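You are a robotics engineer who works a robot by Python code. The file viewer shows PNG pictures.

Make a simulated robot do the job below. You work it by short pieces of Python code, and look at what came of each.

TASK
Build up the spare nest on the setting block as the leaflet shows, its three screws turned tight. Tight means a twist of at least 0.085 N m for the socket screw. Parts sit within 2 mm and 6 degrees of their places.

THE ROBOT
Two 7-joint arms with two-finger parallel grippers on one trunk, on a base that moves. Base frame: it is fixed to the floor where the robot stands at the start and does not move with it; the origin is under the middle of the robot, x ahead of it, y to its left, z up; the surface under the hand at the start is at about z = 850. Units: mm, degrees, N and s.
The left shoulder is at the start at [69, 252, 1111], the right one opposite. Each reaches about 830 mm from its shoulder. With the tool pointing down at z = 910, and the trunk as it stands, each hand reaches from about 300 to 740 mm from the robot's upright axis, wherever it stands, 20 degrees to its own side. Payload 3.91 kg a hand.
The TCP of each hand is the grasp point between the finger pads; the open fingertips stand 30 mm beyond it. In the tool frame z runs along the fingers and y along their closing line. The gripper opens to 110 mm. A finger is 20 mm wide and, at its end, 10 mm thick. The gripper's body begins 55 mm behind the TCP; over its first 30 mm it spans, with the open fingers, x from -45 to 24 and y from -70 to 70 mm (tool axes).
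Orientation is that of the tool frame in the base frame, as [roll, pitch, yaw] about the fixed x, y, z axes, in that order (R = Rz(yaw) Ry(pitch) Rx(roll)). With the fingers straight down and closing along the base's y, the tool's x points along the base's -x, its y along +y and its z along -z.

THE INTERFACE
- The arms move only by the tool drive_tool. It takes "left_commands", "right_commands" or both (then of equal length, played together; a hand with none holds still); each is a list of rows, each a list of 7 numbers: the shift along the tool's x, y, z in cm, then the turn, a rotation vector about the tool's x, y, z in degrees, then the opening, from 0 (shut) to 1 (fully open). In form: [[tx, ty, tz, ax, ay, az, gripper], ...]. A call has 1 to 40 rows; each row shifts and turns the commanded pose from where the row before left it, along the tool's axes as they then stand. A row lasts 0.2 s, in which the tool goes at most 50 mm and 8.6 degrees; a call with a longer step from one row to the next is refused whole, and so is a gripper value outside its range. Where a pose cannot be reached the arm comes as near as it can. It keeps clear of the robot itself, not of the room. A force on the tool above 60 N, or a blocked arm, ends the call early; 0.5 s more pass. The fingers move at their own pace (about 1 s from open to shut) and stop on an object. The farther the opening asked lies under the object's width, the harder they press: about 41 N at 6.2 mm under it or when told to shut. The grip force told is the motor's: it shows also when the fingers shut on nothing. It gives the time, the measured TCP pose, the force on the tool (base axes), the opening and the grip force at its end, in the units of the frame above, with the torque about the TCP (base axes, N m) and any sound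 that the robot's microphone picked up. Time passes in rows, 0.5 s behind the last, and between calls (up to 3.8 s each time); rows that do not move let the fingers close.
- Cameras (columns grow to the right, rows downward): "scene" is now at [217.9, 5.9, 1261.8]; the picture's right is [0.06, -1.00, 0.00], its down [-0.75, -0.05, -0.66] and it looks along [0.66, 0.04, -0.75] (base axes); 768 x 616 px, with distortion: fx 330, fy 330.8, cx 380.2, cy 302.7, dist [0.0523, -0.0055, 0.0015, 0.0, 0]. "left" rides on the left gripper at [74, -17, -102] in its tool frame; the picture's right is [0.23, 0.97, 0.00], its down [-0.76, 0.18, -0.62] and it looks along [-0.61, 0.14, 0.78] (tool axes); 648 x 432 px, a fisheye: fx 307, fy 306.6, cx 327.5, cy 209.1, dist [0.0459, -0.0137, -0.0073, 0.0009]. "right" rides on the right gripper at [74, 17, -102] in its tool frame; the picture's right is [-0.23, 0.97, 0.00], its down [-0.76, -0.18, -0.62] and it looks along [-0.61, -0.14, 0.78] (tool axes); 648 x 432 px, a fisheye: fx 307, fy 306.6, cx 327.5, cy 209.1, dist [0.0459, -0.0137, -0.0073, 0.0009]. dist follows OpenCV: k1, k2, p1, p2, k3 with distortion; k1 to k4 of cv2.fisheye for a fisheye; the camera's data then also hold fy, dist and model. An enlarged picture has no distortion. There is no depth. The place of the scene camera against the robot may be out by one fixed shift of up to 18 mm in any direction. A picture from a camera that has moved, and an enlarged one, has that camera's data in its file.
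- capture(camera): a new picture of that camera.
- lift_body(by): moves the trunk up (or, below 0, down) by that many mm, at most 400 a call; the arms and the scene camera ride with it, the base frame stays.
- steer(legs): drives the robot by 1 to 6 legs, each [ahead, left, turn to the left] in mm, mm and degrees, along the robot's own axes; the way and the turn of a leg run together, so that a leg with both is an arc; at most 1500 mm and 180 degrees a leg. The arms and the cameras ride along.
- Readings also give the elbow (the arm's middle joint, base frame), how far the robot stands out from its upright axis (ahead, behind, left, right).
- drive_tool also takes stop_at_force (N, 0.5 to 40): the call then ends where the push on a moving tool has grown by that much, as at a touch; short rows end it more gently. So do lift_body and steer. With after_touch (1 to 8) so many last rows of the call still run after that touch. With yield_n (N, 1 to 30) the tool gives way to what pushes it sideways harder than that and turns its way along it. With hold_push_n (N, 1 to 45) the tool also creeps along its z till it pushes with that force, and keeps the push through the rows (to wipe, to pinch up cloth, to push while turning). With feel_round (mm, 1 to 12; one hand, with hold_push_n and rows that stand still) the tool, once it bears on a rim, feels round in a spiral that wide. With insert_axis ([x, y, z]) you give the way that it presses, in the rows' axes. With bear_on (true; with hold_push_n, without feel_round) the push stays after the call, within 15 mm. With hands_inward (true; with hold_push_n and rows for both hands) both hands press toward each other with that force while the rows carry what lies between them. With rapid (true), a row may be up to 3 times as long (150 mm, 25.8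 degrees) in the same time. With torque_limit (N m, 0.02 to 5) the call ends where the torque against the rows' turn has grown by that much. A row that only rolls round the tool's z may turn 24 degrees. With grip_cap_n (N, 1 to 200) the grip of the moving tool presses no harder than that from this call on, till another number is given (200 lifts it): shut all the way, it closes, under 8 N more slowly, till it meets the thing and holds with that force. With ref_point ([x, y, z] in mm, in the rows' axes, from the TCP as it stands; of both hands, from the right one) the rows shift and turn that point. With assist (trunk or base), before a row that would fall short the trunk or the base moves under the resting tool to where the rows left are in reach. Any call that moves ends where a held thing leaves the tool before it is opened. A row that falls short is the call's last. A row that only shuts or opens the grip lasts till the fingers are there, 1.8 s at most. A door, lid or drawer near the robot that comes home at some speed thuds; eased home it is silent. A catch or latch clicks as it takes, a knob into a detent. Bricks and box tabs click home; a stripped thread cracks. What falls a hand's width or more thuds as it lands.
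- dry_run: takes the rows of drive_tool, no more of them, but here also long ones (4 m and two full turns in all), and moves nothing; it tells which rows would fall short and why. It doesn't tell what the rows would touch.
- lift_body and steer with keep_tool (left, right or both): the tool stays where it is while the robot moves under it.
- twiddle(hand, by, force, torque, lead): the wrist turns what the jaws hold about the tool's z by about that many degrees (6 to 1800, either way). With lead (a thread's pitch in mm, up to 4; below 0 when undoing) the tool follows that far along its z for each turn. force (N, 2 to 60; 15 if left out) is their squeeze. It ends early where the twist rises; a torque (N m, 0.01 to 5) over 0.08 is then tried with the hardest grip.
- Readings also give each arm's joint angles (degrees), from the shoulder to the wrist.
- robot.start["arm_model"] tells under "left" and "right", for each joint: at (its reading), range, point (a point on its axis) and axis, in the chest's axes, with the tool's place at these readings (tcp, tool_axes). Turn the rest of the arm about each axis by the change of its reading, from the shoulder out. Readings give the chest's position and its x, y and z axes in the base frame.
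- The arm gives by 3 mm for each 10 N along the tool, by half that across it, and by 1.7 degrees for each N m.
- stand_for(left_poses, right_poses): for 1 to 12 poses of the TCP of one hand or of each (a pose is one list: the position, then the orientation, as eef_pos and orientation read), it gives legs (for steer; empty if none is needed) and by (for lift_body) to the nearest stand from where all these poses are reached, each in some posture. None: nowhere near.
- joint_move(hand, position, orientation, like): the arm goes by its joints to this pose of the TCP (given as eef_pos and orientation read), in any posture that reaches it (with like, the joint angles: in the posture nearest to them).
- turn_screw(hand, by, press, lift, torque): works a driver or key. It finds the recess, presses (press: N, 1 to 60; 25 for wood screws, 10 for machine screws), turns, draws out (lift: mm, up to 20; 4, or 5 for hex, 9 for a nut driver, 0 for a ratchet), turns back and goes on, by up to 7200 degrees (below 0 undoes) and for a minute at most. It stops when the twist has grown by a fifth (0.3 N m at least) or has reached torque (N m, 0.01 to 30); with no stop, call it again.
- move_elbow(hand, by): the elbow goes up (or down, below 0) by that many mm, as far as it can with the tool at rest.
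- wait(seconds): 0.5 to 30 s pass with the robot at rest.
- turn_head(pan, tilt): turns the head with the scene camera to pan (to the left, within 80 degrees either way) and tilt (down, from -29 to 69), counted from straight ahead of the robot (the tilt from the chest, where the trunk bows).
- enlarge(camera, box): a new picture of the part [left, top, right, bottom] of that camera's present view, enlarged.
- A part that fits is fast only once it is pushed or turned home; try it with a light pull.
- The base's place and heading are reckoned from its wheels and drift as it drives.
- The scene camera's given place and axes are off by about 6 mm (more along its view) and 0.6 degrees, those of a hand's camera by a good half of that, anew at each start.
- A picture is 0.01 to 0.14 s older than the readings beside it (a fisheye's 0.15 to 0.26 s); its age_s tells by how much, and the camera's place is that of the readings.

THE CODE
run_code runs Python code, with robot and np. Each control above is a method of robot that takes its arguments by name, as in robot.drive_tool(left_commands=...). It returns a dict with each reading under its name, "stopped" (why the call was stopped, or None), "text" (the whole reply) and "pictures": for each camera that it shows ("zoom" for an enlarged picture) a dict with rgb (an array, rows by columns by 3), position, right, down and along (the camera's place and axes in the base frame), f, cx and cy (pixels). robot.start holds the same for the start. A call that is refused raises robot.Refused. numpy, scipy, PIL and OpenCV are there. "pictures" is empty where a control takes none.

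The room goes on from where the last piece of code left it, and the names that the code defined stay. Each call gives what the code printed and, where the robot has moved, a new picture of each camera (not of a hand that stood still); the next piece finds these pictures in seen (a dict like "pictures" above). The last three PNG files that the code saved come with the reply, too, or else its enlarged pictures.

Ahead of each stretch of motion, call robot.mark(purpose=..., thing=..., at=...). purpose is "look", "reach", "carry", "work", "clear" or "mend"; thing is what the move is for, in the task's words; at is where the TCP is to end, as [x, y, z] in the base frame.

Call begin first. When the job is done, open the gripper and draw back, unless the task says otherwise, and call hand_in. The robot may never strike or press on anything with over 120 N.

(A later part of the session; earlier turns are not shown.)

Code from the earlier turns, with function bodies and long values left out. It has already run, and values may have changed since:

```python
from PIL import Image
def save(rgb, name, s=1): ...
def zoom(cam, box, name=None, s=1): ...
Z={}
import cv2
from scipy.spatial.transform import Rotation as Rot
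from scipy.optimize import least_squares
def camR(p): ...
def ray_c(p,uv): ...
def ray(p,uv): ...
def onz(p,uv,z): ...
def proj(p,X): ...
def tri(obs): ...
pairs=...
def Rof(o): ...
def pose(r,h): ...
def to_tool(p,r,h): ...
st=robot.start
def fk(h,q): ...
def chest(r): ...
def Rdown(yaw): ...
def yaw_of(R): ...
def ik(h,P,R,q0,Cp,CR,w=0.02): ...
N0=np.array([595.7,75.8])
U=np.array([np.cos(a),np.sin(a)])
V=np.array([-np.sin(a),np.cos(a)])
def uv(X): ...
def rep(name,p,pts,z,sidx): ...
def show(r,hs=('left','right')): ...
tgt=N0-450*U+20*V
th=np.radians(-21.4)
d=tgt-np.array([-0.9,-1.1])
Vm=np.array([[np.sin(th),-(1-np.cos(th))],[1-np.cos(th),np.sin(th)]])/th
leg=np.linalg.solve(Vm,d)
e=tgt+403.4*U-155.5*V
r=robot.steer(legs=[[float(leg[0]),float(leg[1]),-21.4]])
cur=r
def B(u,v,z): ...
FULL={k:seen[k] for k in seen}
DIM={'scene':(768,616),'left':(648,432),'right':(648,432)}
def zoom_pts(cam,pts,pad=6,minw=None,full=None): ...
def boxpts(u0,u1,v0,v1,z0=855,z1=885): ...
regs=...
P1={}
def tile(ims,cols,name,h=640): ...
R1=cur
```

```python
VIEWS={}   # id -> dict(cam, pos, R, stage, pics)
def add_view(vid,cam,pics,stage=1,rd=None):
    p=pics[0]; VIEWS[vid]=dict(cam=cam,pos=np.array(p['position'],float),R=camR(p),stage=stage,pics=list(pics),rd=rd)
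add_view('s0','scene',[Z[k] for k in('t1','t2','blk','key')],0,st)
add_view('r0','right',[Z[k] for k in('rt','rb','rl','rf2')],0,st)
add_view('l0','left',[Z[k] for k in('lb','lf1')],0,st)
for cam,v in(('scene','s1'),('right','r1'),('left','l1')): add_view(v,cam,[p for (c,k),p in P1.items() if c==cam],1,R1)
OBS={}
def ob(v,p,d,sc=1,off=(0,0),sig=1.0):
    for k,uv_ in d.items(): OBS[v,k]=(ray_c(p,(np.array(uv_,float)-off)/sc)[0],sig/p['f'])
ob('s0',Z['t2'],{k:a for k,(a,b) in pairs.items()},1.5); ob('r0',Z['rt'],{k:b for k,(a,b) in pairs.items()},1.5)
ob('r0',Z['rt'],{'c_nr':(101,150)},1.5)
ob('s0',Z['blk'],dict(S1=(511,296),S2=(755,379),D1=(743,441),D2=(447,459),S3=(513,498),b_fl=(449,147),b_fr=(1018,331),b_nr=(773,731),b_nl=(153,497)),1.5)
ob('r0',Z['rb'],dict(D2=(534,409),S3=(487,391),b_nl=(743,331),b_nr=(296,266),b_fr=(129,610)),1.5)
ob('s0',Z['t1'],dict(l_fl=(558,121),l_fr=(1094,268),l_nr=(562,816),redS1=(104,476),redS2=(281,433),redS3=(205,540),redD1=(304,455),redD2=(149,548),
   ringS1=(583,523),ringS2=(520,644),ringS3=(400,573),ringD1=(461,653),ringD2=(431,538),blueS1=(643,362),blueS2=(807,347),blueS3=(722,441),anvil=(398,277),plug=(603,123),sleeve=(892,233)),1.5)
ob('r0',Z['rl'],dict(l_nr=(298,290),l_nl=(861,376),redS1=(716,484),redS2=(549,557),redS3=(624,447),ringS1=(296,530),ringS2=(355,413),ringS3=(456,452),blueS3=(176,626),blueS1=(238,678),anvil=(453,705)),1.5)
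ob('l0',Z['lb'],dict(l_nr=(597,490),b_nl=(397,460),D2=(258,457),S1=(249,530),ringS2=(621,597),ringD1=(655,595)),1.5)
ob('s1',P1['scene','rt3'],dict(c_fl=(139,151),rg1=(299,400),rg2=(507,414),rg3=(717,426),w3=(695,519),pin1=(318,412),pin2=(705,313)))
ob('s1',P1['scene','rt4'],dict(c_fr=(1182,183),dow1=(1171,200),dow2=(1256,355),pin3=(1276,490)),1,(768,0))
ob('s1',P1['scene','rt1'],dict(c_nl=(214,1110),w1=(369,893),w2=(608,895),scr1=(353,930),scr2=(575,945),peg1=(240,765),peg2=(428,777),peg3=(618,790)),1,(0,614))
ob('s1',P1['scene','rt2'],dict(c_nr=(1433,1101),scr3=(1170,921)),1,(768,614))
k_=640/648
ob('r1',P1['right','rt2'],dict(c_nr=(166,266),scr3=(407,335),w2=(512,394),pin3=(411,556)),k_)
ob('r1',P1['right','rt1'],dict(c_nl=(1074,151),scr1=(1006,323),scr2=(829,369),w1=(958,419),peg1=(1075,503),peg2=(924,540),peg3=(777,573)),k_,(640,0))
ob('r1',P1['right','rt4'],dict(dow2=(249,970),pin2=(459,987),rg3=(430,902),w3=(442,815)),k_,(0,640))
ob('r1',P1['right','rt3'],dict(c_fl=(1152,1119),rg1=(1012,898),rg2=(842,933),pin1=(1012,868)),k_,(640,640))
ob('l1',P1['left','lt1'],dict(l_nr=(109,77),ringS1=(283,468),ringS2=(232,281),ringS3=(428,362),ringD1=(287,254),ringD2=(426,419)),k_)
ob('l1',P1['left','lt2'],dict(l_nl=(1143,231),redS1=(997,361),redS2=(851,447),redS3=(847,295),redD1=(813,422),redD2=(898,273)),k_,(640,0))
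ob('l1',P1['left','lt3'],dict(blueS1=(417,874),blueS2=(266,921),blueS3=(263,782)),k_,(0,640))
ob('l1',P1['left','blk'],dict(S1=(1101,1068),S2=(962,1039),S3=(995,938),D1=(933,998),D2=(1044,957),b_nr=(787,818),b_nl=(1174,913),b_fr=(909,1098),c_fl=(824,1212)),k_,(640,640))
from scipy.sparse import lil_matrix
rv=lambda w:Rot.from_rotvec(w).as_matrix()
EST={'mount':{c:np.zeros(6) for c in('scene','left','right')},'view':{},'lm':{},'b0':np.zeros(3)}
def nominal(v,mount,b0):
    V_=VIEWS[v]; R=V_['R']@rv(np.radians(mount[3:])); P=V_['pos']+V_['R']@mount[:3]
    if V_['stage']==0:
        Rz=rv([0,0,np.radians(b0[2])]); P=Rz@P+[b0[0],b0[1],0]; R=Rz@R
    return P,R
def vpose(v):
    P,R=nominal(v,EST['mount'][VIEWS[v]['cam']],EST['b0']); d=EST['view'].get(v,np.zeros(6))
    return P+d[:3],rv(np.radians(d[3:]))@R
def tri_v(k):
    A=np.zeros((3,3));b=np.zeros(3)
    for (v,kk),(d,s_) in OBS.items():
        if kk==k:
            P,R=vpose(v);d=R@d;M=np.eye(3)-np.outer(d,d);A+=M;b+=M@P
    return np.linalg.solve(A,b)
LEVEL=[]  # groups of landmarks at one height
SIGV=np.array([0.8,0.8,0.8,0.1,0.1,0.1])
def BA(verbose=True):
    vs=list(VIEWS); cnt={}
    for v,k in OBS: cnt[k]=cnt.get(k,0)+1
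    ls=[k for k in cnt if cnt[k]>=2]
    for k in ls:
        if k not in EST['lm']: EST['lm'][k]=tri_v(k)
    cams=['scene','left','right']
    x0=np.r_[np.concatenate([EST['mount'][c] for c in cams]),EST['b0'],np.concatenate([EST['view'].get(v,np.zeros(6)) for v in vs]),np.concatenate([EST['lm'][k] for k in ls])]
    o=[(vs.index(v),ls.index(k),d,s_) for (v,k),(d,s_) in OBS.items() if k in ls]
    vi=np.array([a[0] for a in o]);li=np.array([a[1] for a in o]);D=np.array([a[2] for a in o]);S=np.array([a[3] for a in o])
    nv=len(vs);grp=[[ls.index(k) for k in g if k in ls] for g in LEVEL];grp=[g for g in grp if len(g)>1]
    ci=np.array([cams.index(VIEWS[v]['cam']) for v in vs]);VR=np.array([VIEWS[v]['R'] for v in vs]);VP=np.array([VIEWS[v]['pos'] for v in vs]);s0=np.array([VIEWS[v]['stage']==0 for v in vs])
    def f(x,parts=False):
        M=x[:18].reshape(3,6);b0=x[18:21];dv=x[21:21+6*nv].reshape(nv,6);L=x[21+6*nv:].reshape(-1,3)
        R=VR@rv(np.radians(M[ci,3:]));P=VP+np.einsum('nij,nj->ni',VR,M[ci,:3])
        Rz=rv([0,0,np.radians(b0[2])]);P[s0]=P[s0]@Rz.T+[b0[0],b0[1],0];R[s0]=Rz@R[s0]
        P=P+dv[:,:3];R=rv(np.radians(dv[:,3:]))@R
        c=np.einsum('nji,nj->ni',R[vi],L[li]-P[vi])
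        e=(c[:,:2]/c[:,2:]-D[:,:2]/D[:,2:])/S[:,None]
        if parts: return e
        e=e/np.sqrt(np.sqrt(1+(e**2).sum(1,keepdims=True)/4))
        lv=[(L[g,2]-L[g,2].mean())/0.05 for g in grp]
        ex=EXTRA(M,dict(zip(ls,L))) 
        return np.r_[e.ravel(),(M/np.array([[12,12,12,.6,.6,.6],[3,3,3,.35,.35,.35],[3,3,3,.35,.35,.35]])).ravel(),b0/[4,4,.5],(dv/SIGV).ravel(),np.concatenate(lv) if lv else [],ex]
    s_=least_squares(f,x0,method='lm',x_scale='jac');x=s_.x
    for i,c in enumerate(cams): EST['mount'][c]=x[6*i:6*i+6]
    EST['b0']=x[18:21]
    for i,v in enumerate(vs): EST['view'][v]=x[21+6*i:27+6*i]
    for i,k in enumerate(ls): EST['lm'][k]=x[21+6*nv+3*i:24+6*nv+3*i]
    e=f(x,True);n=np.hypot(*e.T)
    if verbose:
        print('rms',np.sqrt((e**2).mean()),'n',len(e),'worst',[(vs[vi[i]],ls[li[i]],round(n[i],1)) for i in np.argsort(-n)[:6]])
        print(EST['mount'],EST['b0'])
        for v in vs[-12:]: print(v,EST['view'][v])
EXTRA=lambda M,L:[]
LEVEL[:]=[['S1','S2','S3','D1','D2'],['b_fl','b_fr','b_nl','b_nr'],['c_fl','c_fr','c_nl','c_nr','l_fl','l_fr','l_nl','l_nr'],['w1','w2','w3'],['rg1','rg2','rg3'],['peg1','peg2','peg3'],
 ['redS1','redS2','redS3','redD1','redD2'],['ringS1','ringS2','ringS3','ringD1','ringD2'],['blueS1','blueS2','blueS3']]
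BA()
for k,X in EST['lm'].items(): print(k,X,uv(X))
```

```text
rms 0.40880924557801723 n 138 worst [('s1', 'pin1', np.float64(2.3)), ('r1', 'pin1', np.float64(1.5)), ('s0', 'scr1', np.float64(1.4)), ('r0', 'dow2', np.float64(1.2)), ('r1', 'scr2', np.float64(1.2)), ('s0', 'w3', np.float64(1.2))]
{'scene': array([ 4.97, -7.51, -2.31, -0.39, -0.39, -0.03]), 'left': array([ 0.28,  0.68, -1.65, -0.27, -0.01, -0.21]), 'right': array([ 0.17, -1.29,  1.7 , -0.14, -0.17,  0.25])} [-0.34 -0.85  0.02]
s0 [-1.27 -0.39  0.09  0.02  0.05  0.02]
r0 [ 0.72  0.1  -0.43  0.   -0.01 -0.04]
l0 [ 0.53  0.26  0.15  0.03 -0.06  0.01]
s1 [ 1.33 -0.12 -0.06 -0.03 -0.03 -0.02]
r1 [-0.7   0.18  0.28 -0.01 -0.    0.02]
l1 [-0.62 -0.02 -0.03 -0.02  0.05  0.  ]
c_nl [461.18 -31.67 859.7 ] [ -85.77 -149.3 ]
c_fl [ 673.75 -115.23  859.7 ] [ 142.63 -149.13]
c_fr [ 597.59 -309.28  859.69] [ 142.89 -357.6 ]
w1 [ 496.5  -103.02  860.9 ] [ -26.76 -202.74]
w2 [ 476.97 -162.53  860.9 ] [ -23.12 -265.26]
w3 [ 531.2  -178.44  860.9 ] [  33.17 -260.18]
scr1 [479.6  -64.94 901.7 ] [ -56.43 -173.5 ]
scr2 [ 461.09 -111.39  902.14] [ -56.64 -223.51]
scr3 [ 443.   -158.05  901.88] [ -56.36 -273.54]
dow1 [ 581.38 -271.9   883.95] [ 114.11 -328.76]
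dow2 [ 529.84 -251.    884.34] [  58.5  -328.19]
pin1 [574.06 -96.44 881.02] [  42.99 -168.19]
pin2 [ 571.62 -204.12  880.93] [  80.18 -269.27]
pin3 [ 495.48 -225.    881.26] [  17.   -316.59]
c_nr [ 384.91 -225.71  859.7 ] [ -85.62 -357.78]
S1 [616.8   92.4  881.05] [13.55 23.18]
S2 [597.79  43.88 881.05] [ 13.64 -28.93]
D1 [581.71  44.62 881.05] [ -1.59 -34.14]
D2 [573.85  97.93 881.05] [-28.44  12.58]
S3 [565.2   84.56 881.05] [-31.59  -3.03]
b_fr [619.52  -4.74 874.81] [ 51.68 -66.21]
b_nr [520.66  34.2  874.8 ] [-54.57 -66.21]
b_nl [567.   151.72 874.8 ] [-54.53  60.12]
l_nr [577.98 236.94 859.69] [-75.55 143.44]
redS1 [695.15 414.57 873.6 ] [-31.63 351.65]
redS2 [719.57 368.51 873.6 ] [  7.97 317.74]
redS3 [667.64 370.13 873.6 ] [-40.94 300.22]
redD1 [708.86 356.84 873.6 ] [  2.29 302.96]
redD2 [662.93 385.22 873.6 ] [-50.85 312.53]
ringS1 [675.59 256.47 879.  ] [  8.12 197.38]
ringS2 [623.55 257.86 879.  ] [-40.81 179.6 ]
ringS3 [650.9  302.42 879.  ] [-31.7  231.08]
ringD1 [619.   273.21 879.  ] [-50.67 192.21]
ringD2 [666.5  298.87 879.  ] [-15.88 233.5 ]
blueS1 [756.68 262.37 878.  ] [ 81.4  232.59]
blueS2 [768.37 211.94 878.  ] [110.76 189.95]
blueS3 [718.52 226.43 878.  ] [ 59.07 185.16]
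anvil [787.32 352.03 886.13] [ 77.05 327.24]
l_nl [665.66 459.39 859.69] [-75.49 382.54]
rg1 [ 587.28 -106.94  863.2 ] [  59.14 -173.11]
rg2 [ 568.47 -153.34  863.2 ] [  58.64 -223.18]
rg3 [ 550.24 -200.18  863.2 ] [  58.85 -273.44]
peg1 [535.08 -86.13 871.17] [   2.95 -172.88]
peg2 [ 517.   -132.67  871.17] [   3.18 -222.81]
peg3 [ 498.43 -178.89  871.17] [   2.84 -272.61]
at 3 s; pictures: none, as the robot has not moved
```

```python
from scipy.ndimage import map_coordinates, gaussian_filter
def cal(v,p):
    P,R=vpose(v);q=dict(p);q['position']=P;q['right'],q['down'],q['along']=R.T;return q
def smooth(p):
    if '_sm' not in p: p['_sm']=gaussian_filter(np.asarray(p['rgb'],np.float32),(0.8,0.8,0))
    return p['_sm']
def edges(p,pts,nrm,w,thr=4,pol=None):
    im=smooth(p);t=np.arange(-w,w+.01,0.25)
    xy=pts[:,None,:]+nrm[:,None,:]*t[None,:,None]
    pr=np.stack([map_coordinates(im[...,c],[xy[...,1],xy[...,0]],order=1,mode='nearest') for c in range(3)],-1)
    g=np.gradient(pr,0.25,axis=1)
    m=np.linalg.norm(g,axis=-1) if pol is None else np.maximum(g@np.array(pol,float),0)
    m=gaussian_filter(m,(0,2)); i=np.argmax(m*(1-0.15*(t/w)**2),1);ii=np.clip(i,1,len(t)-2);n=np.arange(len(pts))
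    a,b,c=m[n,ii-1],m[n,ii],m[n,ii+1];den=a-2*b+c
    off=t[ii]+0.25*np.clip(np.where(den<-1e-9,0.5*(a-c)/np.where(den<-1e-9,den,-1),0),-2,2)
    H,W_=im.shape[:2];e=pts+nrm*off[:,None]
    ok=(i>1)&(i<len(t)-2)&(b>thr)&(e[:,0]>3)&(e[:,1]>3)&(e[:,0]<W_-4)&(e[:,1]<H-4)
    return e,ok,b
def cpts(c,r,a,Rm=None):
    X=np.c_[r*np.cos(a),r*np.sin(a),0*a]
    return np.array(c)+(X if Rm is None else X@Rm.T)
def circ(p,c,r,ws=(5,3,2),n=72,pol=None,fixr=False,arc=None,thr=4):
    c=np.array(c,float).copy();a=np.linspace(0,2*np.pi,n,endpoint=False) if arc is None else np.radians(np.linspace(*arc,n))
    for w in ws:
        q=proj(p,cpts(c,r,a));t=proj(p,cpts(c,r,a+1e-3))-q;t/=np.linalg.norm(t,axis=1,keepdims=True)
        nr=np.c_[t[:,1],-t[:,0]]; nr*=np.sign(((q-proj(p,c))*nr).sum(1))[:,None]
        e,ok,b=edges(p,q,nr,w,thr,pol)
        if ok.sum()<n*0.3: return None
        X=onz(p,e[ok],c[2])[:,:2];px=np.linalg.norm(c-p['position'])/p['f']
        f=lambda x:np.hypot(*(X-x[:2]).T)-(r if fixr else x[2])
        s_=least_squares(f,np.r_[c[:2],r],loss='cauchy',f_scale=0.4*px);c[:2]=s_.x[:2]
        if not fixr: r=s_.x[2]
    res=np.abs(s_.fun)/px
    return dict(c=c,r=r,uv=proj(p,c)[0],q=(res<0.7).sum()/n,e=e[ok],rms=np.sqrt(np.mean(np.minimum(res,1)**2)))
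def best_pic(v,X,r):
    best=None
    for p in VIEWS[v]['pics']:
        smooth(p);q=cal(v,p);H,W_=p['rgb'].shape[:2]
        if ((np.array(X)-q['position'])@q['along'])<20: continue
        u_=proj(q,cpts(X,r,np.arange(8)*np.pi/4))
        if u_.min()>6 and u_[:,0].max()<W_-6 and u_[:,1].max()<H-6 and (best is None or p['f']>best['f']): best=q
    return best
RAD={};POL={}
W3=np.ones(3)/1.732
for k in('S1','S2','S3'): RAD[k]=3;POL[k]=W3
for k in('D1','D2'): RAD[k]=4.1;POL[k]=W3
for k in('b_fl','b_fr','b_nl','b_nr'): RAD[k]=5.5;POL[k]=-W3
for k in('c_fl','c_fr','c_nl','c_nr','l_fl','l_fr','l_nl','l_nr'): RAD[k]=3.2;POL[k]=-W3
for k in('w1','w2','w3'): RAD[k]=7;POL[k]=np.array([-.8,-.5,.1])
for n_,pl in(('red',[1,0,0]),('ring',W3),('blue',[0,.5,.8])):
    for k in('S1','S2','S3'): RAD[n_+k]=3.3;POL[n_+k]=np.array(pl,float)
    if n_!='blue':
        for k in('D1','D2'): RAD[n_+k]=4.2;POL[n_+k]=np.array(pl,float)
for k in('rg1','rg2','rg3'): RAD[k]=10.5;POL[k]=-W3
EST['lm']['b_fl']=B(51.7,60.1,874.8)
EST['lm']['l_fr']=onz(cal('s0',Z['t1']),np.array([(1094,268)])/1.5,859.7)[0]
EST['lm']['l_fl']=onz(cal('s0',Z['t1']),np.array([(558,121)])/1.5,859.7)[0]
GONE=set()
def auto_obs(v,names=None,ws=(6,3,2),minq=0.6,verbose=True,sig=0.3):
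    out=[]
    for k in names or RAD:
        if k in GONE or k not in EST['lm']: continue
        p=best_pic(v,EST['lm'][k],RAD[k])
        if p is None: continue
        rp=RAD[k]*p['f']/np.linalg.norm(EST['lm'][k]-p['position'])
        m=circ(p,EST['lm'][k],RAD[k],ws=[min(w,max(rp*0.6,2)) for w in ws],pol=POL[k])
        if m and m['q']>=minq and abs(m['r']/RAD[k]-1)<0.2:
            OBS[v,k]=(ray_c(p,m['uv'])[0],sig/p['f']);out.append((k,round(m['r'],2),round(m['q'],2)))
    if verbose: print(v,' '.join('%s %.2f/%.2f'%o for o in out))
    return out
for v in VIEWS: auto_obs(v)
BA()
```

```text
s0 S1 3.12/1.00 S2 3.13/1.00 S3 3.14/1.00 D1 4.12/0.94 D2 4.13/1.00 b_fl 5.49/1.00 b_fr 5.46/1.00 b_nl 5.46/1.00 b_nr 5.46/1.00 c_fl 3.02/0.97 c_fr 2.99/1.00 c_nl 2.94/1.00 l_fl 2.98/1.00 l_fr 3.09/0.99 l_nr 2.94/1.00 w1 6.88/1.00 w2 6.90/1.00 w3 6.90/1.00 redS1 3.35/0.85 redS2 3.35/0.93 redS3 3.40/1.00 redD1 4.19/1.00 redD2 4.18/1.00 ringS1 3.36/1.00 ringS2 3.38/1.00 ringS3 3.38/1.00 ringD1 4.19/1.00 ringD2 4.18/1.00 blueS1 3.38/1.00 blueS2 3.37/1.00 blueS3 3.35/1.00 rg1 10.43/0.76 rg2 10.37/0.97 rg3 10.38/0.96
r0 S3 3.12/1.00 D2 4.12/1.00 b_fr 5.47/1.00 b_nl 5.48/1.00 b_nr 5.48/1.00 c_fl 2.93/1.00 c_fr 2.92/1.00 c_nl 2.95/1.00 c_nr 2.92/1.00 l_nl 2.97/1.00 l_nr 2.94/1.00 w1 6.84/1.00 w2 6.83/1.00 w3 6.86/1.00 redS1 3.20/0.89 redS2 3.22/1.00 redS3 3.32/1.00 redD1 4.09/1.00 redD2 4.12/1.00 ringS1 3.30/1.00 ringS2 3.33/1.00 ringS3 3.32/1.00 ringD1 4.12/1.00 ringD2 4.09/1.00 blueS1 3.28/1.00 blueS3 3.37/1.00 rg1 10.35/0.79 rg2 10.32/1.00 rg3 10.33/1.00
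l0 S1 2.86/1.00 D2 4.12/1.00 b_nl 5.53/1.00 l_nr 2.97/1.00 ringS2 3.21/1.00 ringD1 4.03/1.00
s1 S1 3.15/1.00 S2 3.14/1.00 S3 3.14/0.92 D1 4.13/0.99 D2 4.15/1.00 b_fl 5.46/1.00 b_fr 5.45/1.00 b_nl 5.45/0.97 b_nr 5.45/1.00 c_fl 2.99/1.00 c_fr 3.05/1.00 c_nl 2.95/1.00 c_nr 3.01/1.00 l_fl 2.98/1.00 l_fr 3.05/0.97 l_nl 2.98/1.00 l_nr 2.96/1.00 w1 6.93/0.96 w2 6.98/1.00 w3 6.97/0.96 redS1 3.43/1.00 redS2 3.43/1.00 redS3 3.44/1.00 redD1 4.23/1.00 redD2 4.23/1.00 ringS1 3.43/1.00 ringS2 3.44/1.00 ringS3 3.44/1.00 ringD1 4.24/1.00 ringD2 4.23/1.00 blueS1 3.42/1.00 blueS2 3.42/1.00 blueS3 3.43/1.00 rg1 10.40/0.81 rg2 10.42/0.99 rg3 10.41/0.99
r1 S1 3.12/1.00 S2 3.11/1.00 S3 3.14/1.00 D1 4.11/1.00 D2 4.13/1.00 b_fl 5.47/1.00 b_fr 5.46/0.97 b_nl 5.48/1.00 b_nr 5.47/1.00 c_fl 2.96/1.00 c_nl 2.90/1.00 c_nr 2.97/1.00 l_fl 2.95/1.00 l_nl 2.95/1.00 l_nr 2.94/1.00 w1 6.87/1.00 w2 6.88/1.00 w3 6.90/1.00 redS1 3.32/1.00 redS2 3.40/1.00 redS3 3.40/1.00 redD1 4.20/1.00 redD2 4.12/1.00 ringS1 3.38/1.00 ringS2 3.41/1.00 ringS3 3.40/1.00 ringD1 4.22/1.00 ringD2 4.20/1.00 blueS1 3.41/1.00 blueS2 3.39/1.00 blueS3 3.41/1.00 rg1 10.40/0.86 rg2 10.39/1.00 rg3 10.38/0.97
l1 S1 3.08/1.00 S2 3.10/1.00 S3 3.11/1.00 D1 4.10/1.00 D2 4.10/1.00 b_fl 5.54/0.61 b_fr 5.53/1.00 b_nl 5.51/1.00 b_nr 5.53/1.00 c_fl 3.01/1.00 c_nl 3.01/1.00 l_nl 2.98/1.00 l_nr 2.96/1.00 w1 7.02/1.00 w2 7.02/1.00 w3 7.02/1.00 redS1 3.40/1.00 redS2 3.40/1.00 redS3 3.40/1.00 redD1 4.20/1.00 redD2 4.20/1.00 ringS1 3.42/0.99 ringS2 3.43/0.93 ringS3 3.45/1.00 ringD1 4.23/0.88 ringD2 4.23/1.00 blueS1 3.39/0.94 blueS2 3.35/0.96 blueS3 3.40/0.92 rg1 10.56/0.82 rg2 10.49/1.00 rg3 10.50/1.00
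rms 0.4020591642971093 n 210 worst [('s1', 'pin1', np.float64(2.7)), ('l1', 'blueS1', np.float64(2.1)), ('r1', 'pin1', np.float64(1.6)), ('r0', 'blueS3', np.float64(1.6)), ('r0', 'dow2', np.float64(1.5)), ('s0', 'scr1', np.float64(1.4))]
{'scene': array([ 4.51, -9.17, -2.12, -0.46, -0.33, -0.01]), 'left': array([ 0.12,  0.47, -1.53, -0.39, -0.03, -0.23]), 'right': array([ 0.35, -1.19,  1.54, -0.23, -0.16,  0.25])} [-0.46 -0.7   0.03]
s0 [-1.59 -0.5   0.04 -0.01  0.02  0.06]
r0 [ 0.9   0.21 -0.25 -0.03  0.   -0.03]
l0 [ 0.68  0.27  0.18  0.06 -0.07 -0.03]
s1 [ 1.68 -0.13 -0.01  0.01 -0.01 -0.05]
r1 [-0.89  0.15  0.11  0.02 -0.03  0.01]
l1 [-0.77  0.01 -0.07 -0.05  0.06  0.04]
at 3 s; pictures: none, as the robot has not moved
```

```python
LM=EST['lm']
def ctr(n): return np.mean([LM[n+k] for k in('S1','S2','S3')],0)
def ang(n,k='S1'):
    c=ctr(n);a_=[np.degrees(np.arctan2(*(LM[n+s_]-c)[1::-1]))+o for s_,o in(('S1',0),('S2',120),('S3',240))]
    return np.mean((np.array(a_)-a_[0]+180)%360-180)+a_[0]
for n in('','red','ring','blue'): print(n,ctr(n),ang(n),[round(np.linalg.norm(LM[n+k]-ctr(n)),2) for k in('S1','S2','S3','D1','D2') if n+k in LM])
print({k:round(LM[k][2],2) for k in('c_nl','w1','b_nl','rg1')})
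def meas(name,c,r,vs,ws=(8,4,2),**kw):
    for v in vs:
        p=best_pic(v,c,r)
        if p is None: continue
        m=circ(p,c,r,ws=ws,**kw)
        if m: print(name,v,m['c'],round(m['r'],2),round(m['q'],2))
meas('red OD',ctr('red'),38,['l1','r1','s1'],ws=(10,4,2))
meas('ring OD',ctr('ring'),40,['l1','r1','s1'],pol=-W3)
meas('ring ID',ctr('ring'),20.5,['l1','r1','s1'],pol=W3)
meas('blue OD',ctr('blue'),40,['l1','r1','s1'],pol=[0,-.5,-.8])
meas('blue ID',ctr('blue'),18.5,['l1','r1','s1'],pol=[0,.5,.8])
a0=np.radians(ang('ring')+60);meas('pocket',ctr('ring')+31*np.array([np.cos(a0),np.sin(a0),0]),6.3,['l1','r1','s1'],pol=W3)
a0=np.radians(ang('blue')+60);meas('bluepin',ctr('blue')+31*np.array([np.cos(a0),np.sin(a0),0]),4.4,['l1','r1','s1'],pol=[0,.5,.8])
ims=[]
for k,c,h in [('ring',ctr('ring'),42),('red',ctr('red'),42),('blue',ctr('blue'),42),('anvil',LM['anvil'],25),('plug',B(187,332,885),22),('sleeve',B(185,200,875),24)]:
    pts=np.array([[c[0]+dx,c[1]+dy,z] for dx,dy in((h,0),(-h,0),(0,h),(0,-h)) for z in(859,c[2])])
    for cam,v in(('scene','s1'),('right','r1'),('left','l1')):
        p=zoom_pts(cam,pts,pad=4,minw=50,full=cal(v,FULL[cam]));P1[cam,k]=p;VIEWS[v]['pics'].append(p)
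tile([P1[c,k]['rgb'] for k in('anvil','plug','sleeve') for c in('scene','right','left')],3,'a.png',500)
tile([P1[c,k]['rgb'] for k in('ring','red','blue') for c in('scene','right','left')],3,'b.png',500)
```

```text
[593.59  73.68 881.86] 38.51522324907611 [np.float64(30.04), np.float64(30.04), np.float64(30.04), np.float64(31.04), np.float64(31.05)]
red [693.97 383.91 874.52] 88.40344611529197 [np.float64(30.03), np.float64(30.03), np.float64(30.03), np.float64(31.04), np.float64(31.04)]
ring [650.13 272.08 879.88] -31.488290570591015 [np.float64(30.04), np.float64(30.06), np.float64(30.06), np.float64(31.05), np.float64(31.06)]
blue [747.93 233.52 878.71] 73.39343101417084 [np.float64(30.16), np.float64(30.01), np.float64(30.15)]
{'c_nl': np.float64(860.63), 'w1': np.float64(861.65), 'b_nl': np.float64(875.74), 'rg1': np.float64(864.48)}
red OD l1 [693.94 383.91 874.52] 38.03 1.0
red OD r1 [693.75 383.73 874.52] 38.04 1.0
red OD s1 [693.98 383.92 874.52] 38.01 0.9
ring OD l1 [650.18 272.08 879.88] 40.06 1.0
ring OD r1 [650.13 272.08 879.88] 40.05 1.0
ring OD s1 [650.09 272.07 879.88] 40.02 1.0
ring ID l1 [650.16 272.08 879.88] 21.12 1.0
ring ID r1 [650.11 272.1  879.88] 21.11 1.0
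ring ID s1 [650.09 272.07 879.88] 21.12 1.0
blue OD l1 [747.91 233.54 878.71] 40.98 0.99
blue OD r1 [747.98 233.52 878.71] 41.17 1.0
blue OD s1 [748.06 233.53 878.71] 41.13 0.88
blue ID l1 [747.89 233.5  878.71] 19.49 1.0
blue ID r1 [747.96 233.51 878.71] 19.58 1.0
blue ID s1 [747.99 233.54 878.71] 19.57 1.0
pocket l1 [677.47 286.9  879.88] 6.51 1.0
pocket r1 [677.41 286.93 879.88] 6.49 1.0
pocket s1 [677.37 286.9  879.88] 6.52 1.0
bluepin l1 [726.6  255.96 878.71] 4.72 1.0
bluepin r1 [726.67 256.1  878.71] 4.73 1.0
bluepin s1 [726.59 256.07 878.71] 4.74 1.0
at 3 s; pictures: a.png, b.png
```

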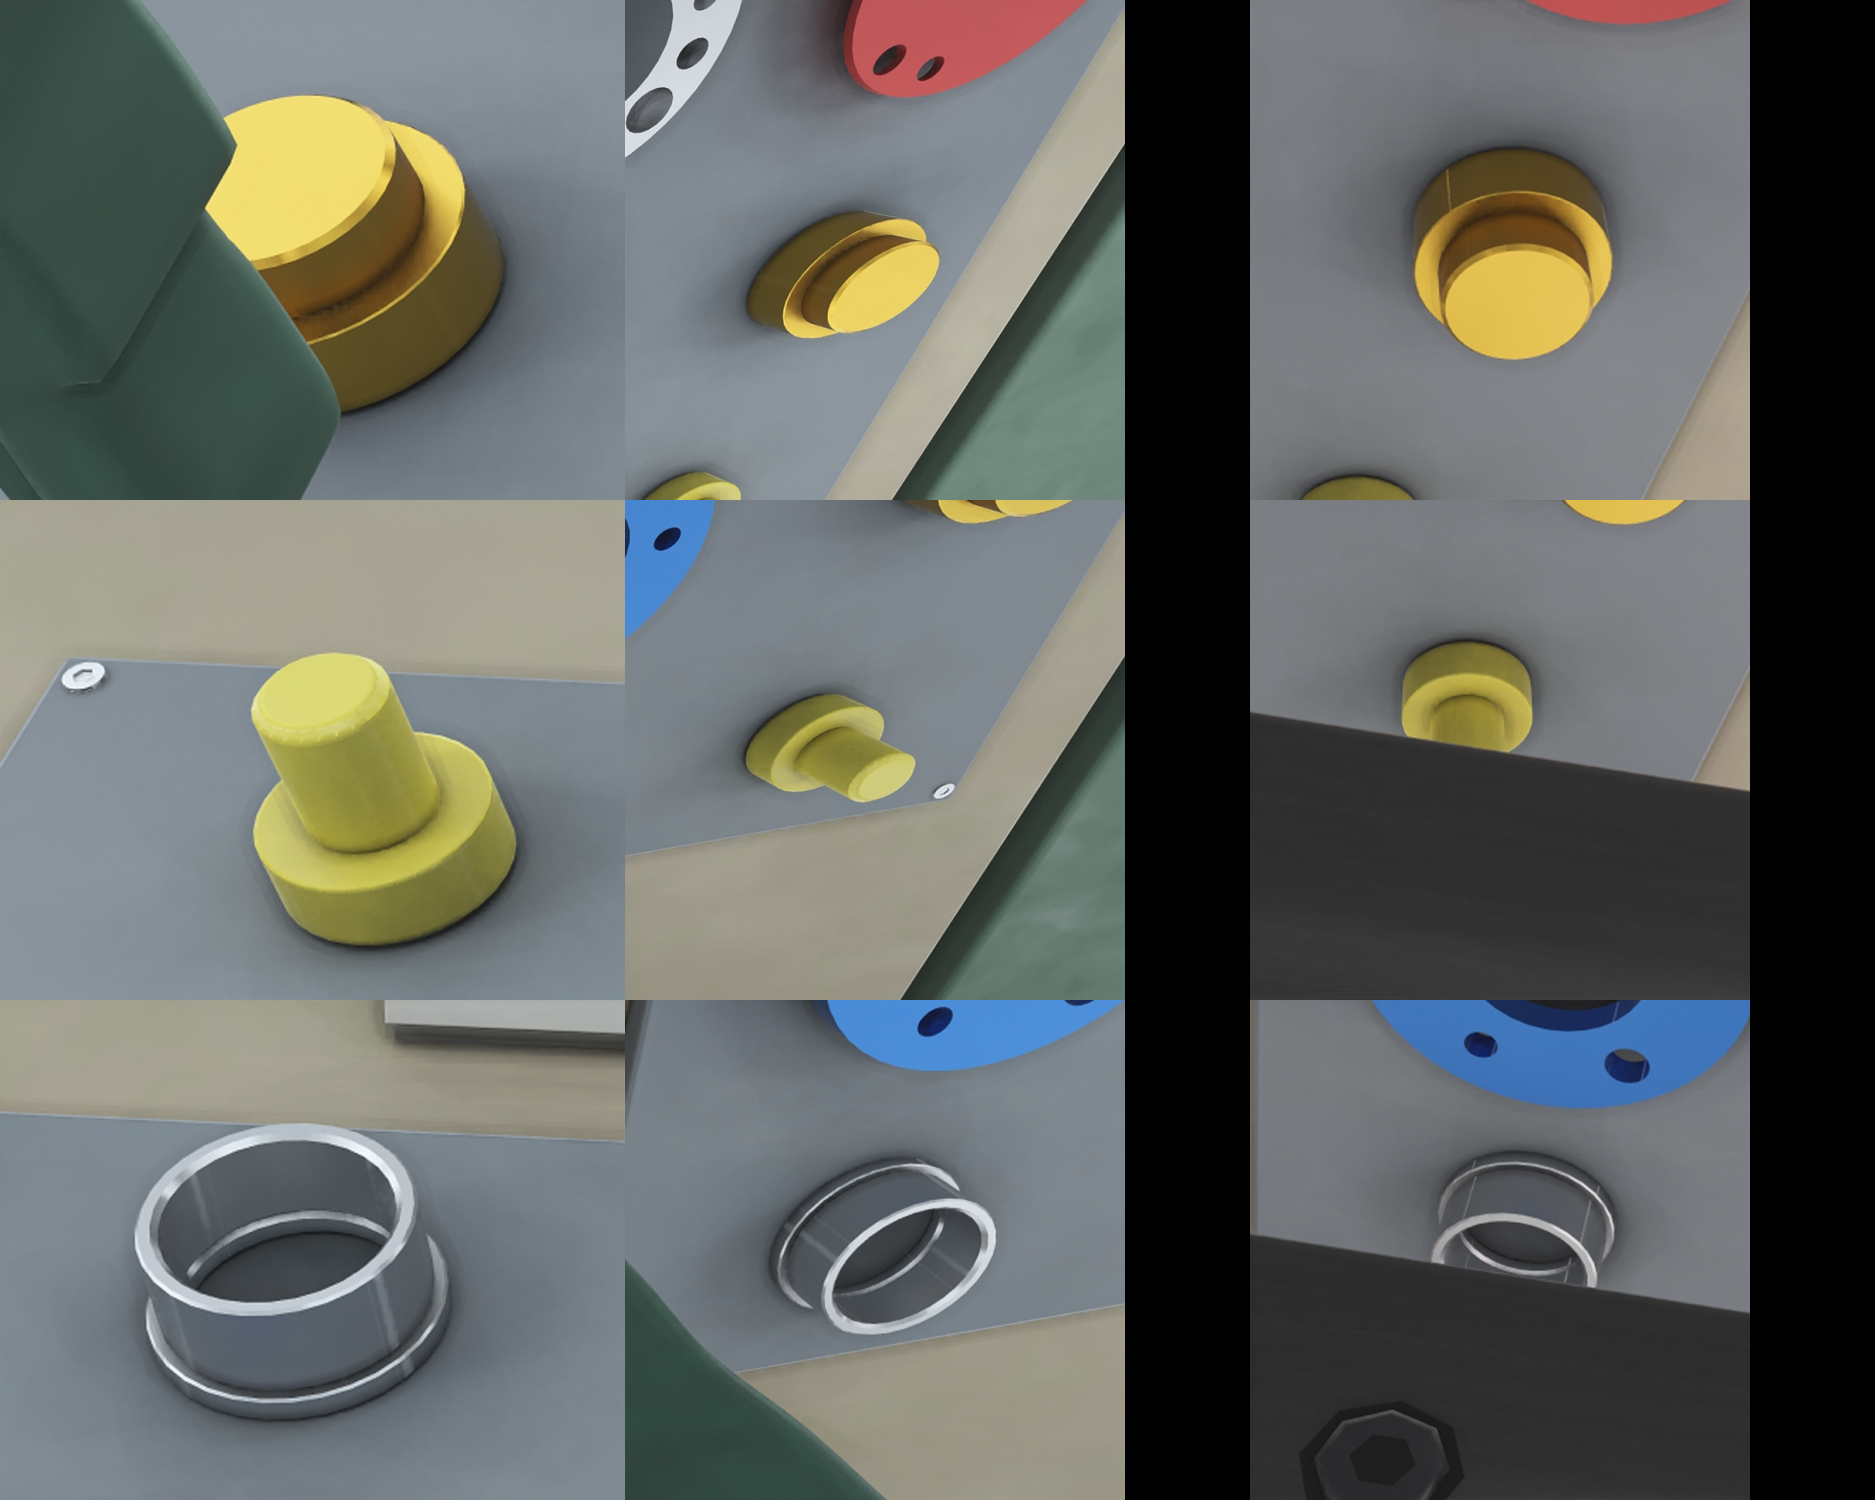

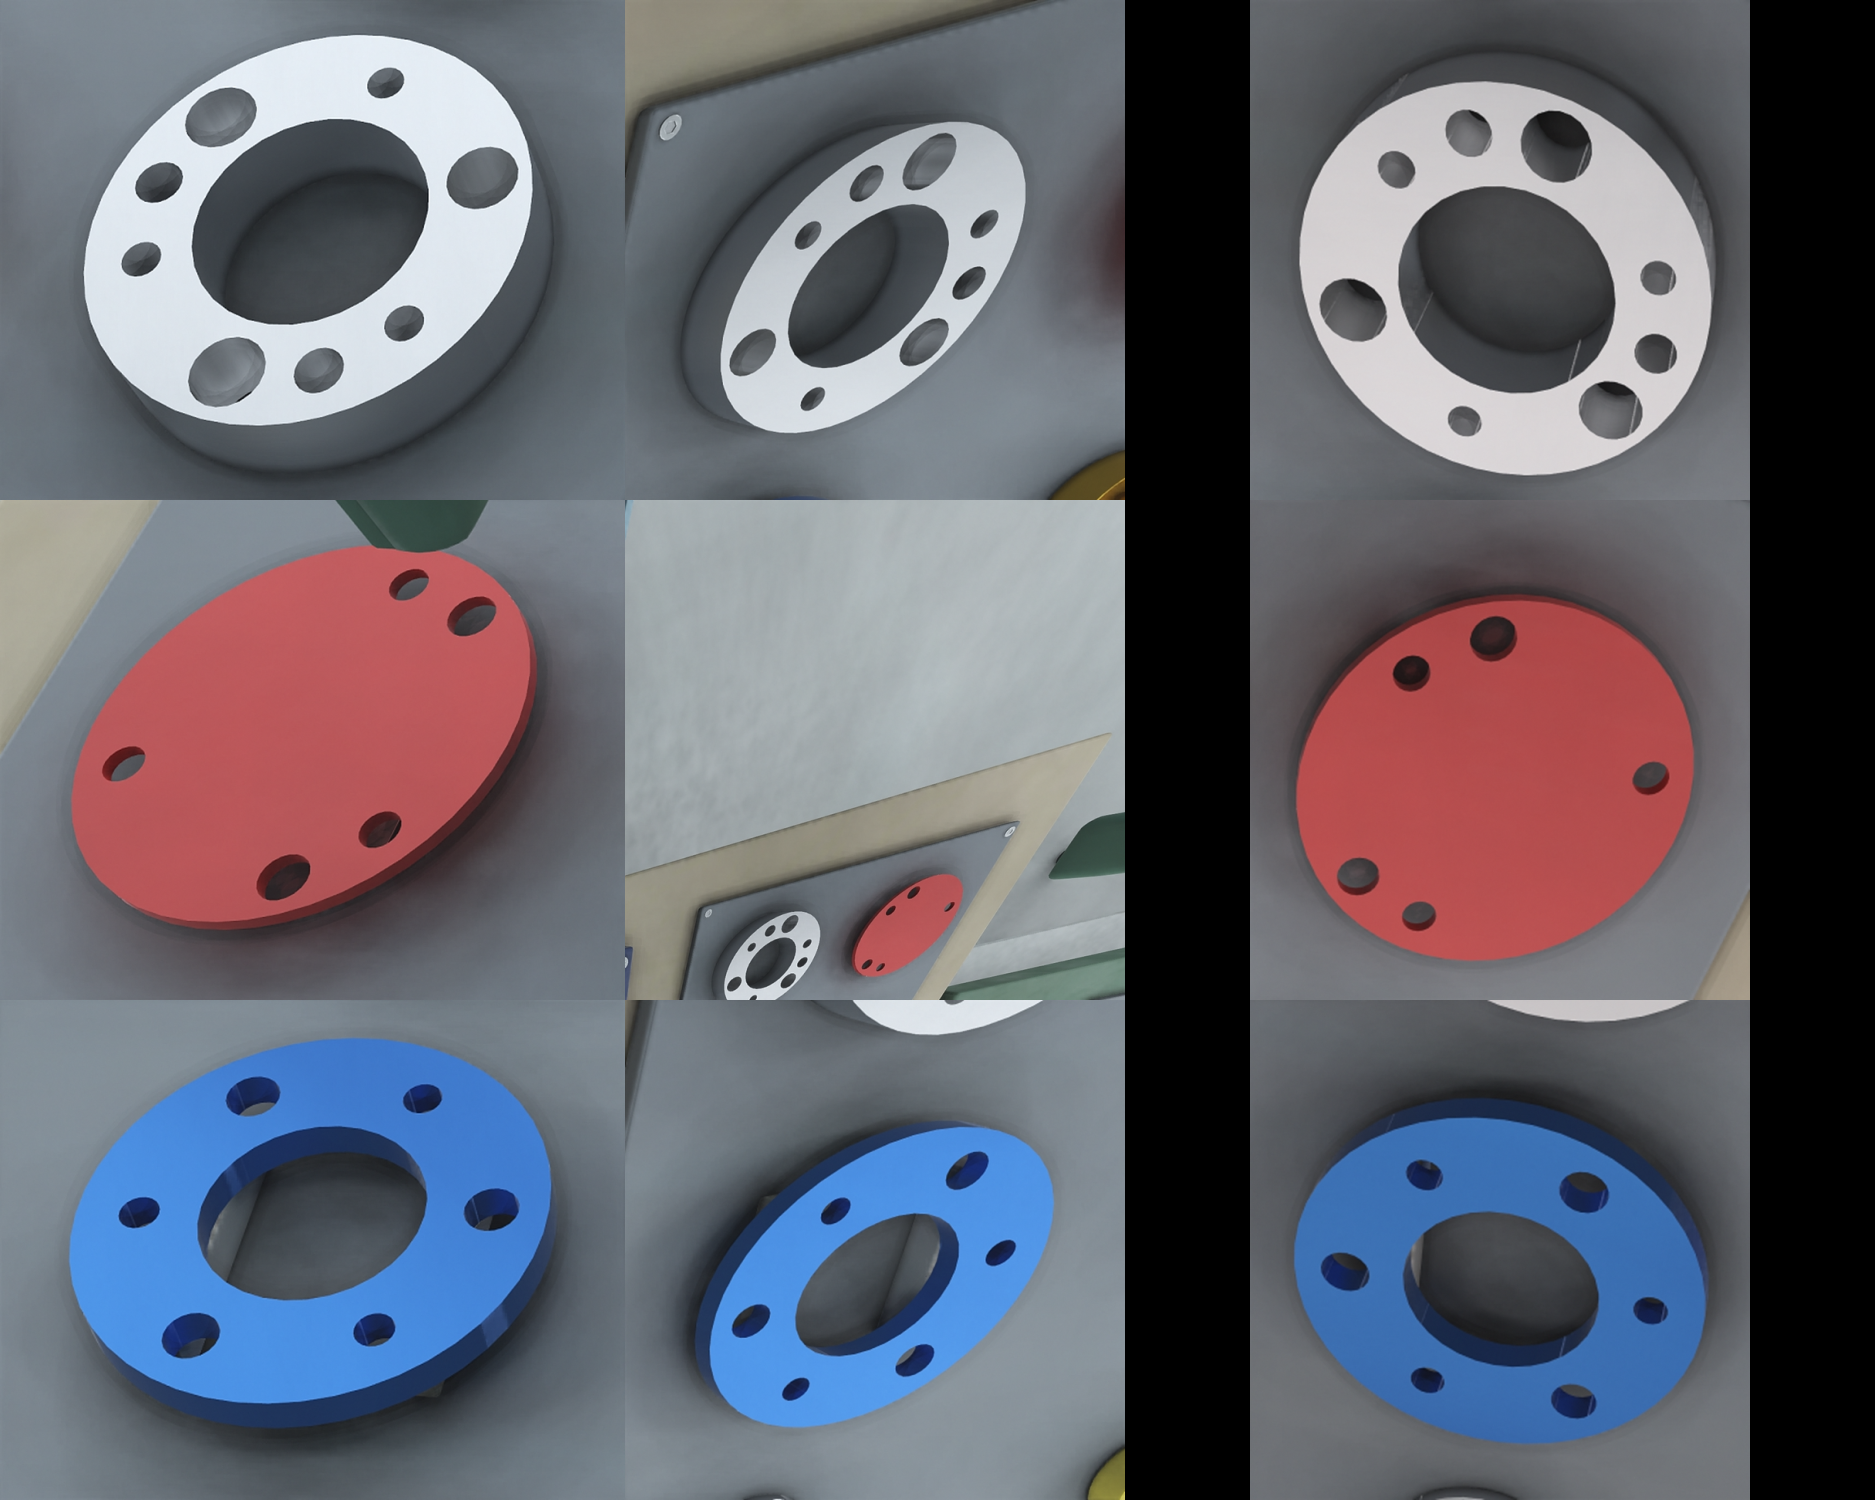

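```python
N0=ctr('')[:2].copy();A0=ang('')-60;a=np.radians(A0);U=np.array([np.cos(a),np.sin(a)]);V=np.array([-np.sin(a),np.cos(a)])
print(N0,A0)
def toward(p,c): d=p['position']-np.array(c); return np.degrees(np.arctan2(d[1],d[0]))
def mcirc(ps,c,r,ws=(10,5,3,2),side=None,span=75,pol=None,fix=(),n=72,thr=3):
    x=np.r_[c,r].astype(float);free=[i for i in range(4) if i not in fix]
    for w in ws:
        E=[]
        for p in ps:
            t0=toward(p,x[:3])
            a=np.linspace(0,2*np.pi,n,endpoint=False) if side is None else np.radians(t0+(0 if side=='near' else 180)+np.linspace(-span,span,n))
            q=proj(p,cpts(x[:3],x[3],a));t=proj(p,cpts(x[:3],x[3],a+1e-3))-q;t/=np.linalg.norm(t,axis=1,keepdims=True)
            nr=np.c_[t[:,1],-t[:,0]];nr*=np.sign(((q-proj(p,x[:3]))*nr).sum(1))[:,None]
            e,ok,b=edges(p,q,nr,w,thr,pol)
            if ok.sum(): E.append((p,e[ok]))
        def f(y):
            xx=x.copy();xx[free]=y
            return np.concatenate([(np.hypot(*(onz(p,e,xx[2])[:,:2]-xx[:2]).T)-xx[3])*p['f']/np.linalg.norm(xx[:3]-p['position']) for p,e in E])
        s_=least_squares(f,x[free],loss='cauchy',f_scale=0.5);x[free]=s_.x
    return x,round((np.abs(s_.fun)<0.8).sum()/(n*len(ps)),2)
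def overlay(p,circles=(),lines=(),pts=(),crop=None,sc=1,col=(255,0,255)):
    im=np.asarray(p['rgb']).astype(np.uint8).copy();o=np.zeros(2)
    if crop is not None:
        c=proj(p,crop[0])[0];h=int(crop[1]*p['f']/np.linalg.norm(np.array(crop[0])-p['position']))
        o=np.round(c-h);M=np.float32([[1,0,-o[0]],[0,1,-o[1]]]);im=cv2.warpAffine(im,M,(2*h,2*h));sc=600/(2*h)
    if sc!=1: im=cv2.resize(im,None,fx=sc,fy=sc,interpolation=cv2.INTER_CUBIC)
    T=lambda X:np.round(((proj(p,X)-o+0.5)*sc-0.5)*16).astype(np.int32)
    for cc in circles:
        for q in T(cpts(cc[0],cc[1],np.linspace(0,2*np.pi,48,endpoint=False),cc[2] if len(cc)>2 else None)): cv2.circle(im,tuple(int(a) for a in q),14,col,-1,cv2.LINE_AA,4)
    for l in lines: cv2.polylines(im,[T(np.array(l))],False,(0,255,255),1,cv2.LINE_AA,4)
    for X in pts: cv2.circle(im,tuple(int(a) for a in T(X)[0]),30,(255,0,0),-1,cv2.LINE_AA,4)
    return im
def pp(k,vs=('s1','r1','l1')): return [cal(v,P1[VIEWS[v]['cam'],k]) for v in vs]
ka=500/614;kb=500/648
plug_top,_=tri([(pp('plug')[0],np.array([320,692-500])/ka),(pp('plug')[1],np.array([888-625,777-500])/kb)]);print(plug_top,_)
slv_top,_=tri([(pp('sleeve')[0],np.array([277,1216-1000])/ka),(pp('sleeve')[1],np.array([910-625,1266-1000])/kb)]);print(slv_top,_)
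an=LM['anvil'].copy()
M={}
M['an_top']=mcirc(pp('anvil')+[cal('s0',Z['t1'])],an,14.5,pol=[-.6,-.6,-.3]);an=M['an_top'][0][:3]
M['an_sh']=mcirc(pp('anvil'),an-[0,0,12],20.8,side='near',span=100,fix=(0,1),pol=[-.6,-.6,-.3])
M['sl_out']=mcirc(pp('sleeve'),slv_top,19,pol=-W3);M['sl_in']=mcirc(pp('sleeve'),slv_top,16.3,pol=W3)
M['sl_fl']=mcirc(pp('sleeve'),np.r_[M['sl_out'][0][:2],863],20.5,side='near',span=90,fix=(0,1),pol=-W3)
M['pl_top']=mcirc(pp('plug')[:2],plug_top,9,side='far',span=100,pol=[-.5,-.5,.7])
M['pl_bot']=mcirc(pp('plug'),np.r_[plug_top[:2],860],16,side='near',span=90,fix=(2,),pol=[-.5,-.5,.7])
M['pl_sh']=mcirc(pp('plug'),np.r_[plug_top[:2],872],16,side='near',span=90,pol=[-.7,-.7,0],thr=1.5)
for k,m in M.items(): print(k,m,uv(m[0]))
cs=lambda ks:[(M[k][0][:3],M[k][0][3]) for k in ks]
tile([overlay(p,cs(['an_top','an_sh']),crop=(an-[0,0,13],30)) for p in pp('anvil')]+[overlay(p,cs(['sl_out','sl_in','sl_fl']),crop=(slv_top-[0,0,10],30)) for p in pp('sleeve')]+[overlay(p,cs(['pl_top','pl_bot','pl_sh']),crop=(plug_top-[0,0,18],32)) for p in pp('plug')],3,'a.png',520)
```

```text
[593.59  73.68] -21.484776750923892
[873.99 307.99 896.18] [0.21, 0.21]
[834.52 198.51 880.21] [0.04, 0.04]
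an_top (array([789.28, 353.16, 886.  ,  15.78]), np.float64(0.56)) [ 79.73 331.73]
an_sh (array([789.28, 353.16, 875.04,  20.76]), np.float64(0.79)) [ 79.73 331.73]
sl_out (array([836.65, 198.79, 878.3 ,  19.12]), np.float64(0.55)) [180.35 205.44]
sl_in (array([836.48, 198.71, 877.92,  16.16]), np.float64(0.56)) [180.22 205.3 ]
sl_fl (array([836.65, 198.79, 863.3 ,  20.84]), np.float64(0.77)) [180.35 205.44]
pl_top (array([877.57, 309.19, 892.51,   8.91]), np.float64(0.56)) [178.   323.15]
pl_bot (array([878.65, 309.2 , 860.  ,  15.59]), np.float64(0.48)) [179.   323.56]
pl_sh (array([877.46, 309.19, 871.69,  15.89]), np.float64(0.83)) [177.89 323.11]
at 3 s; pictures: a.png
```

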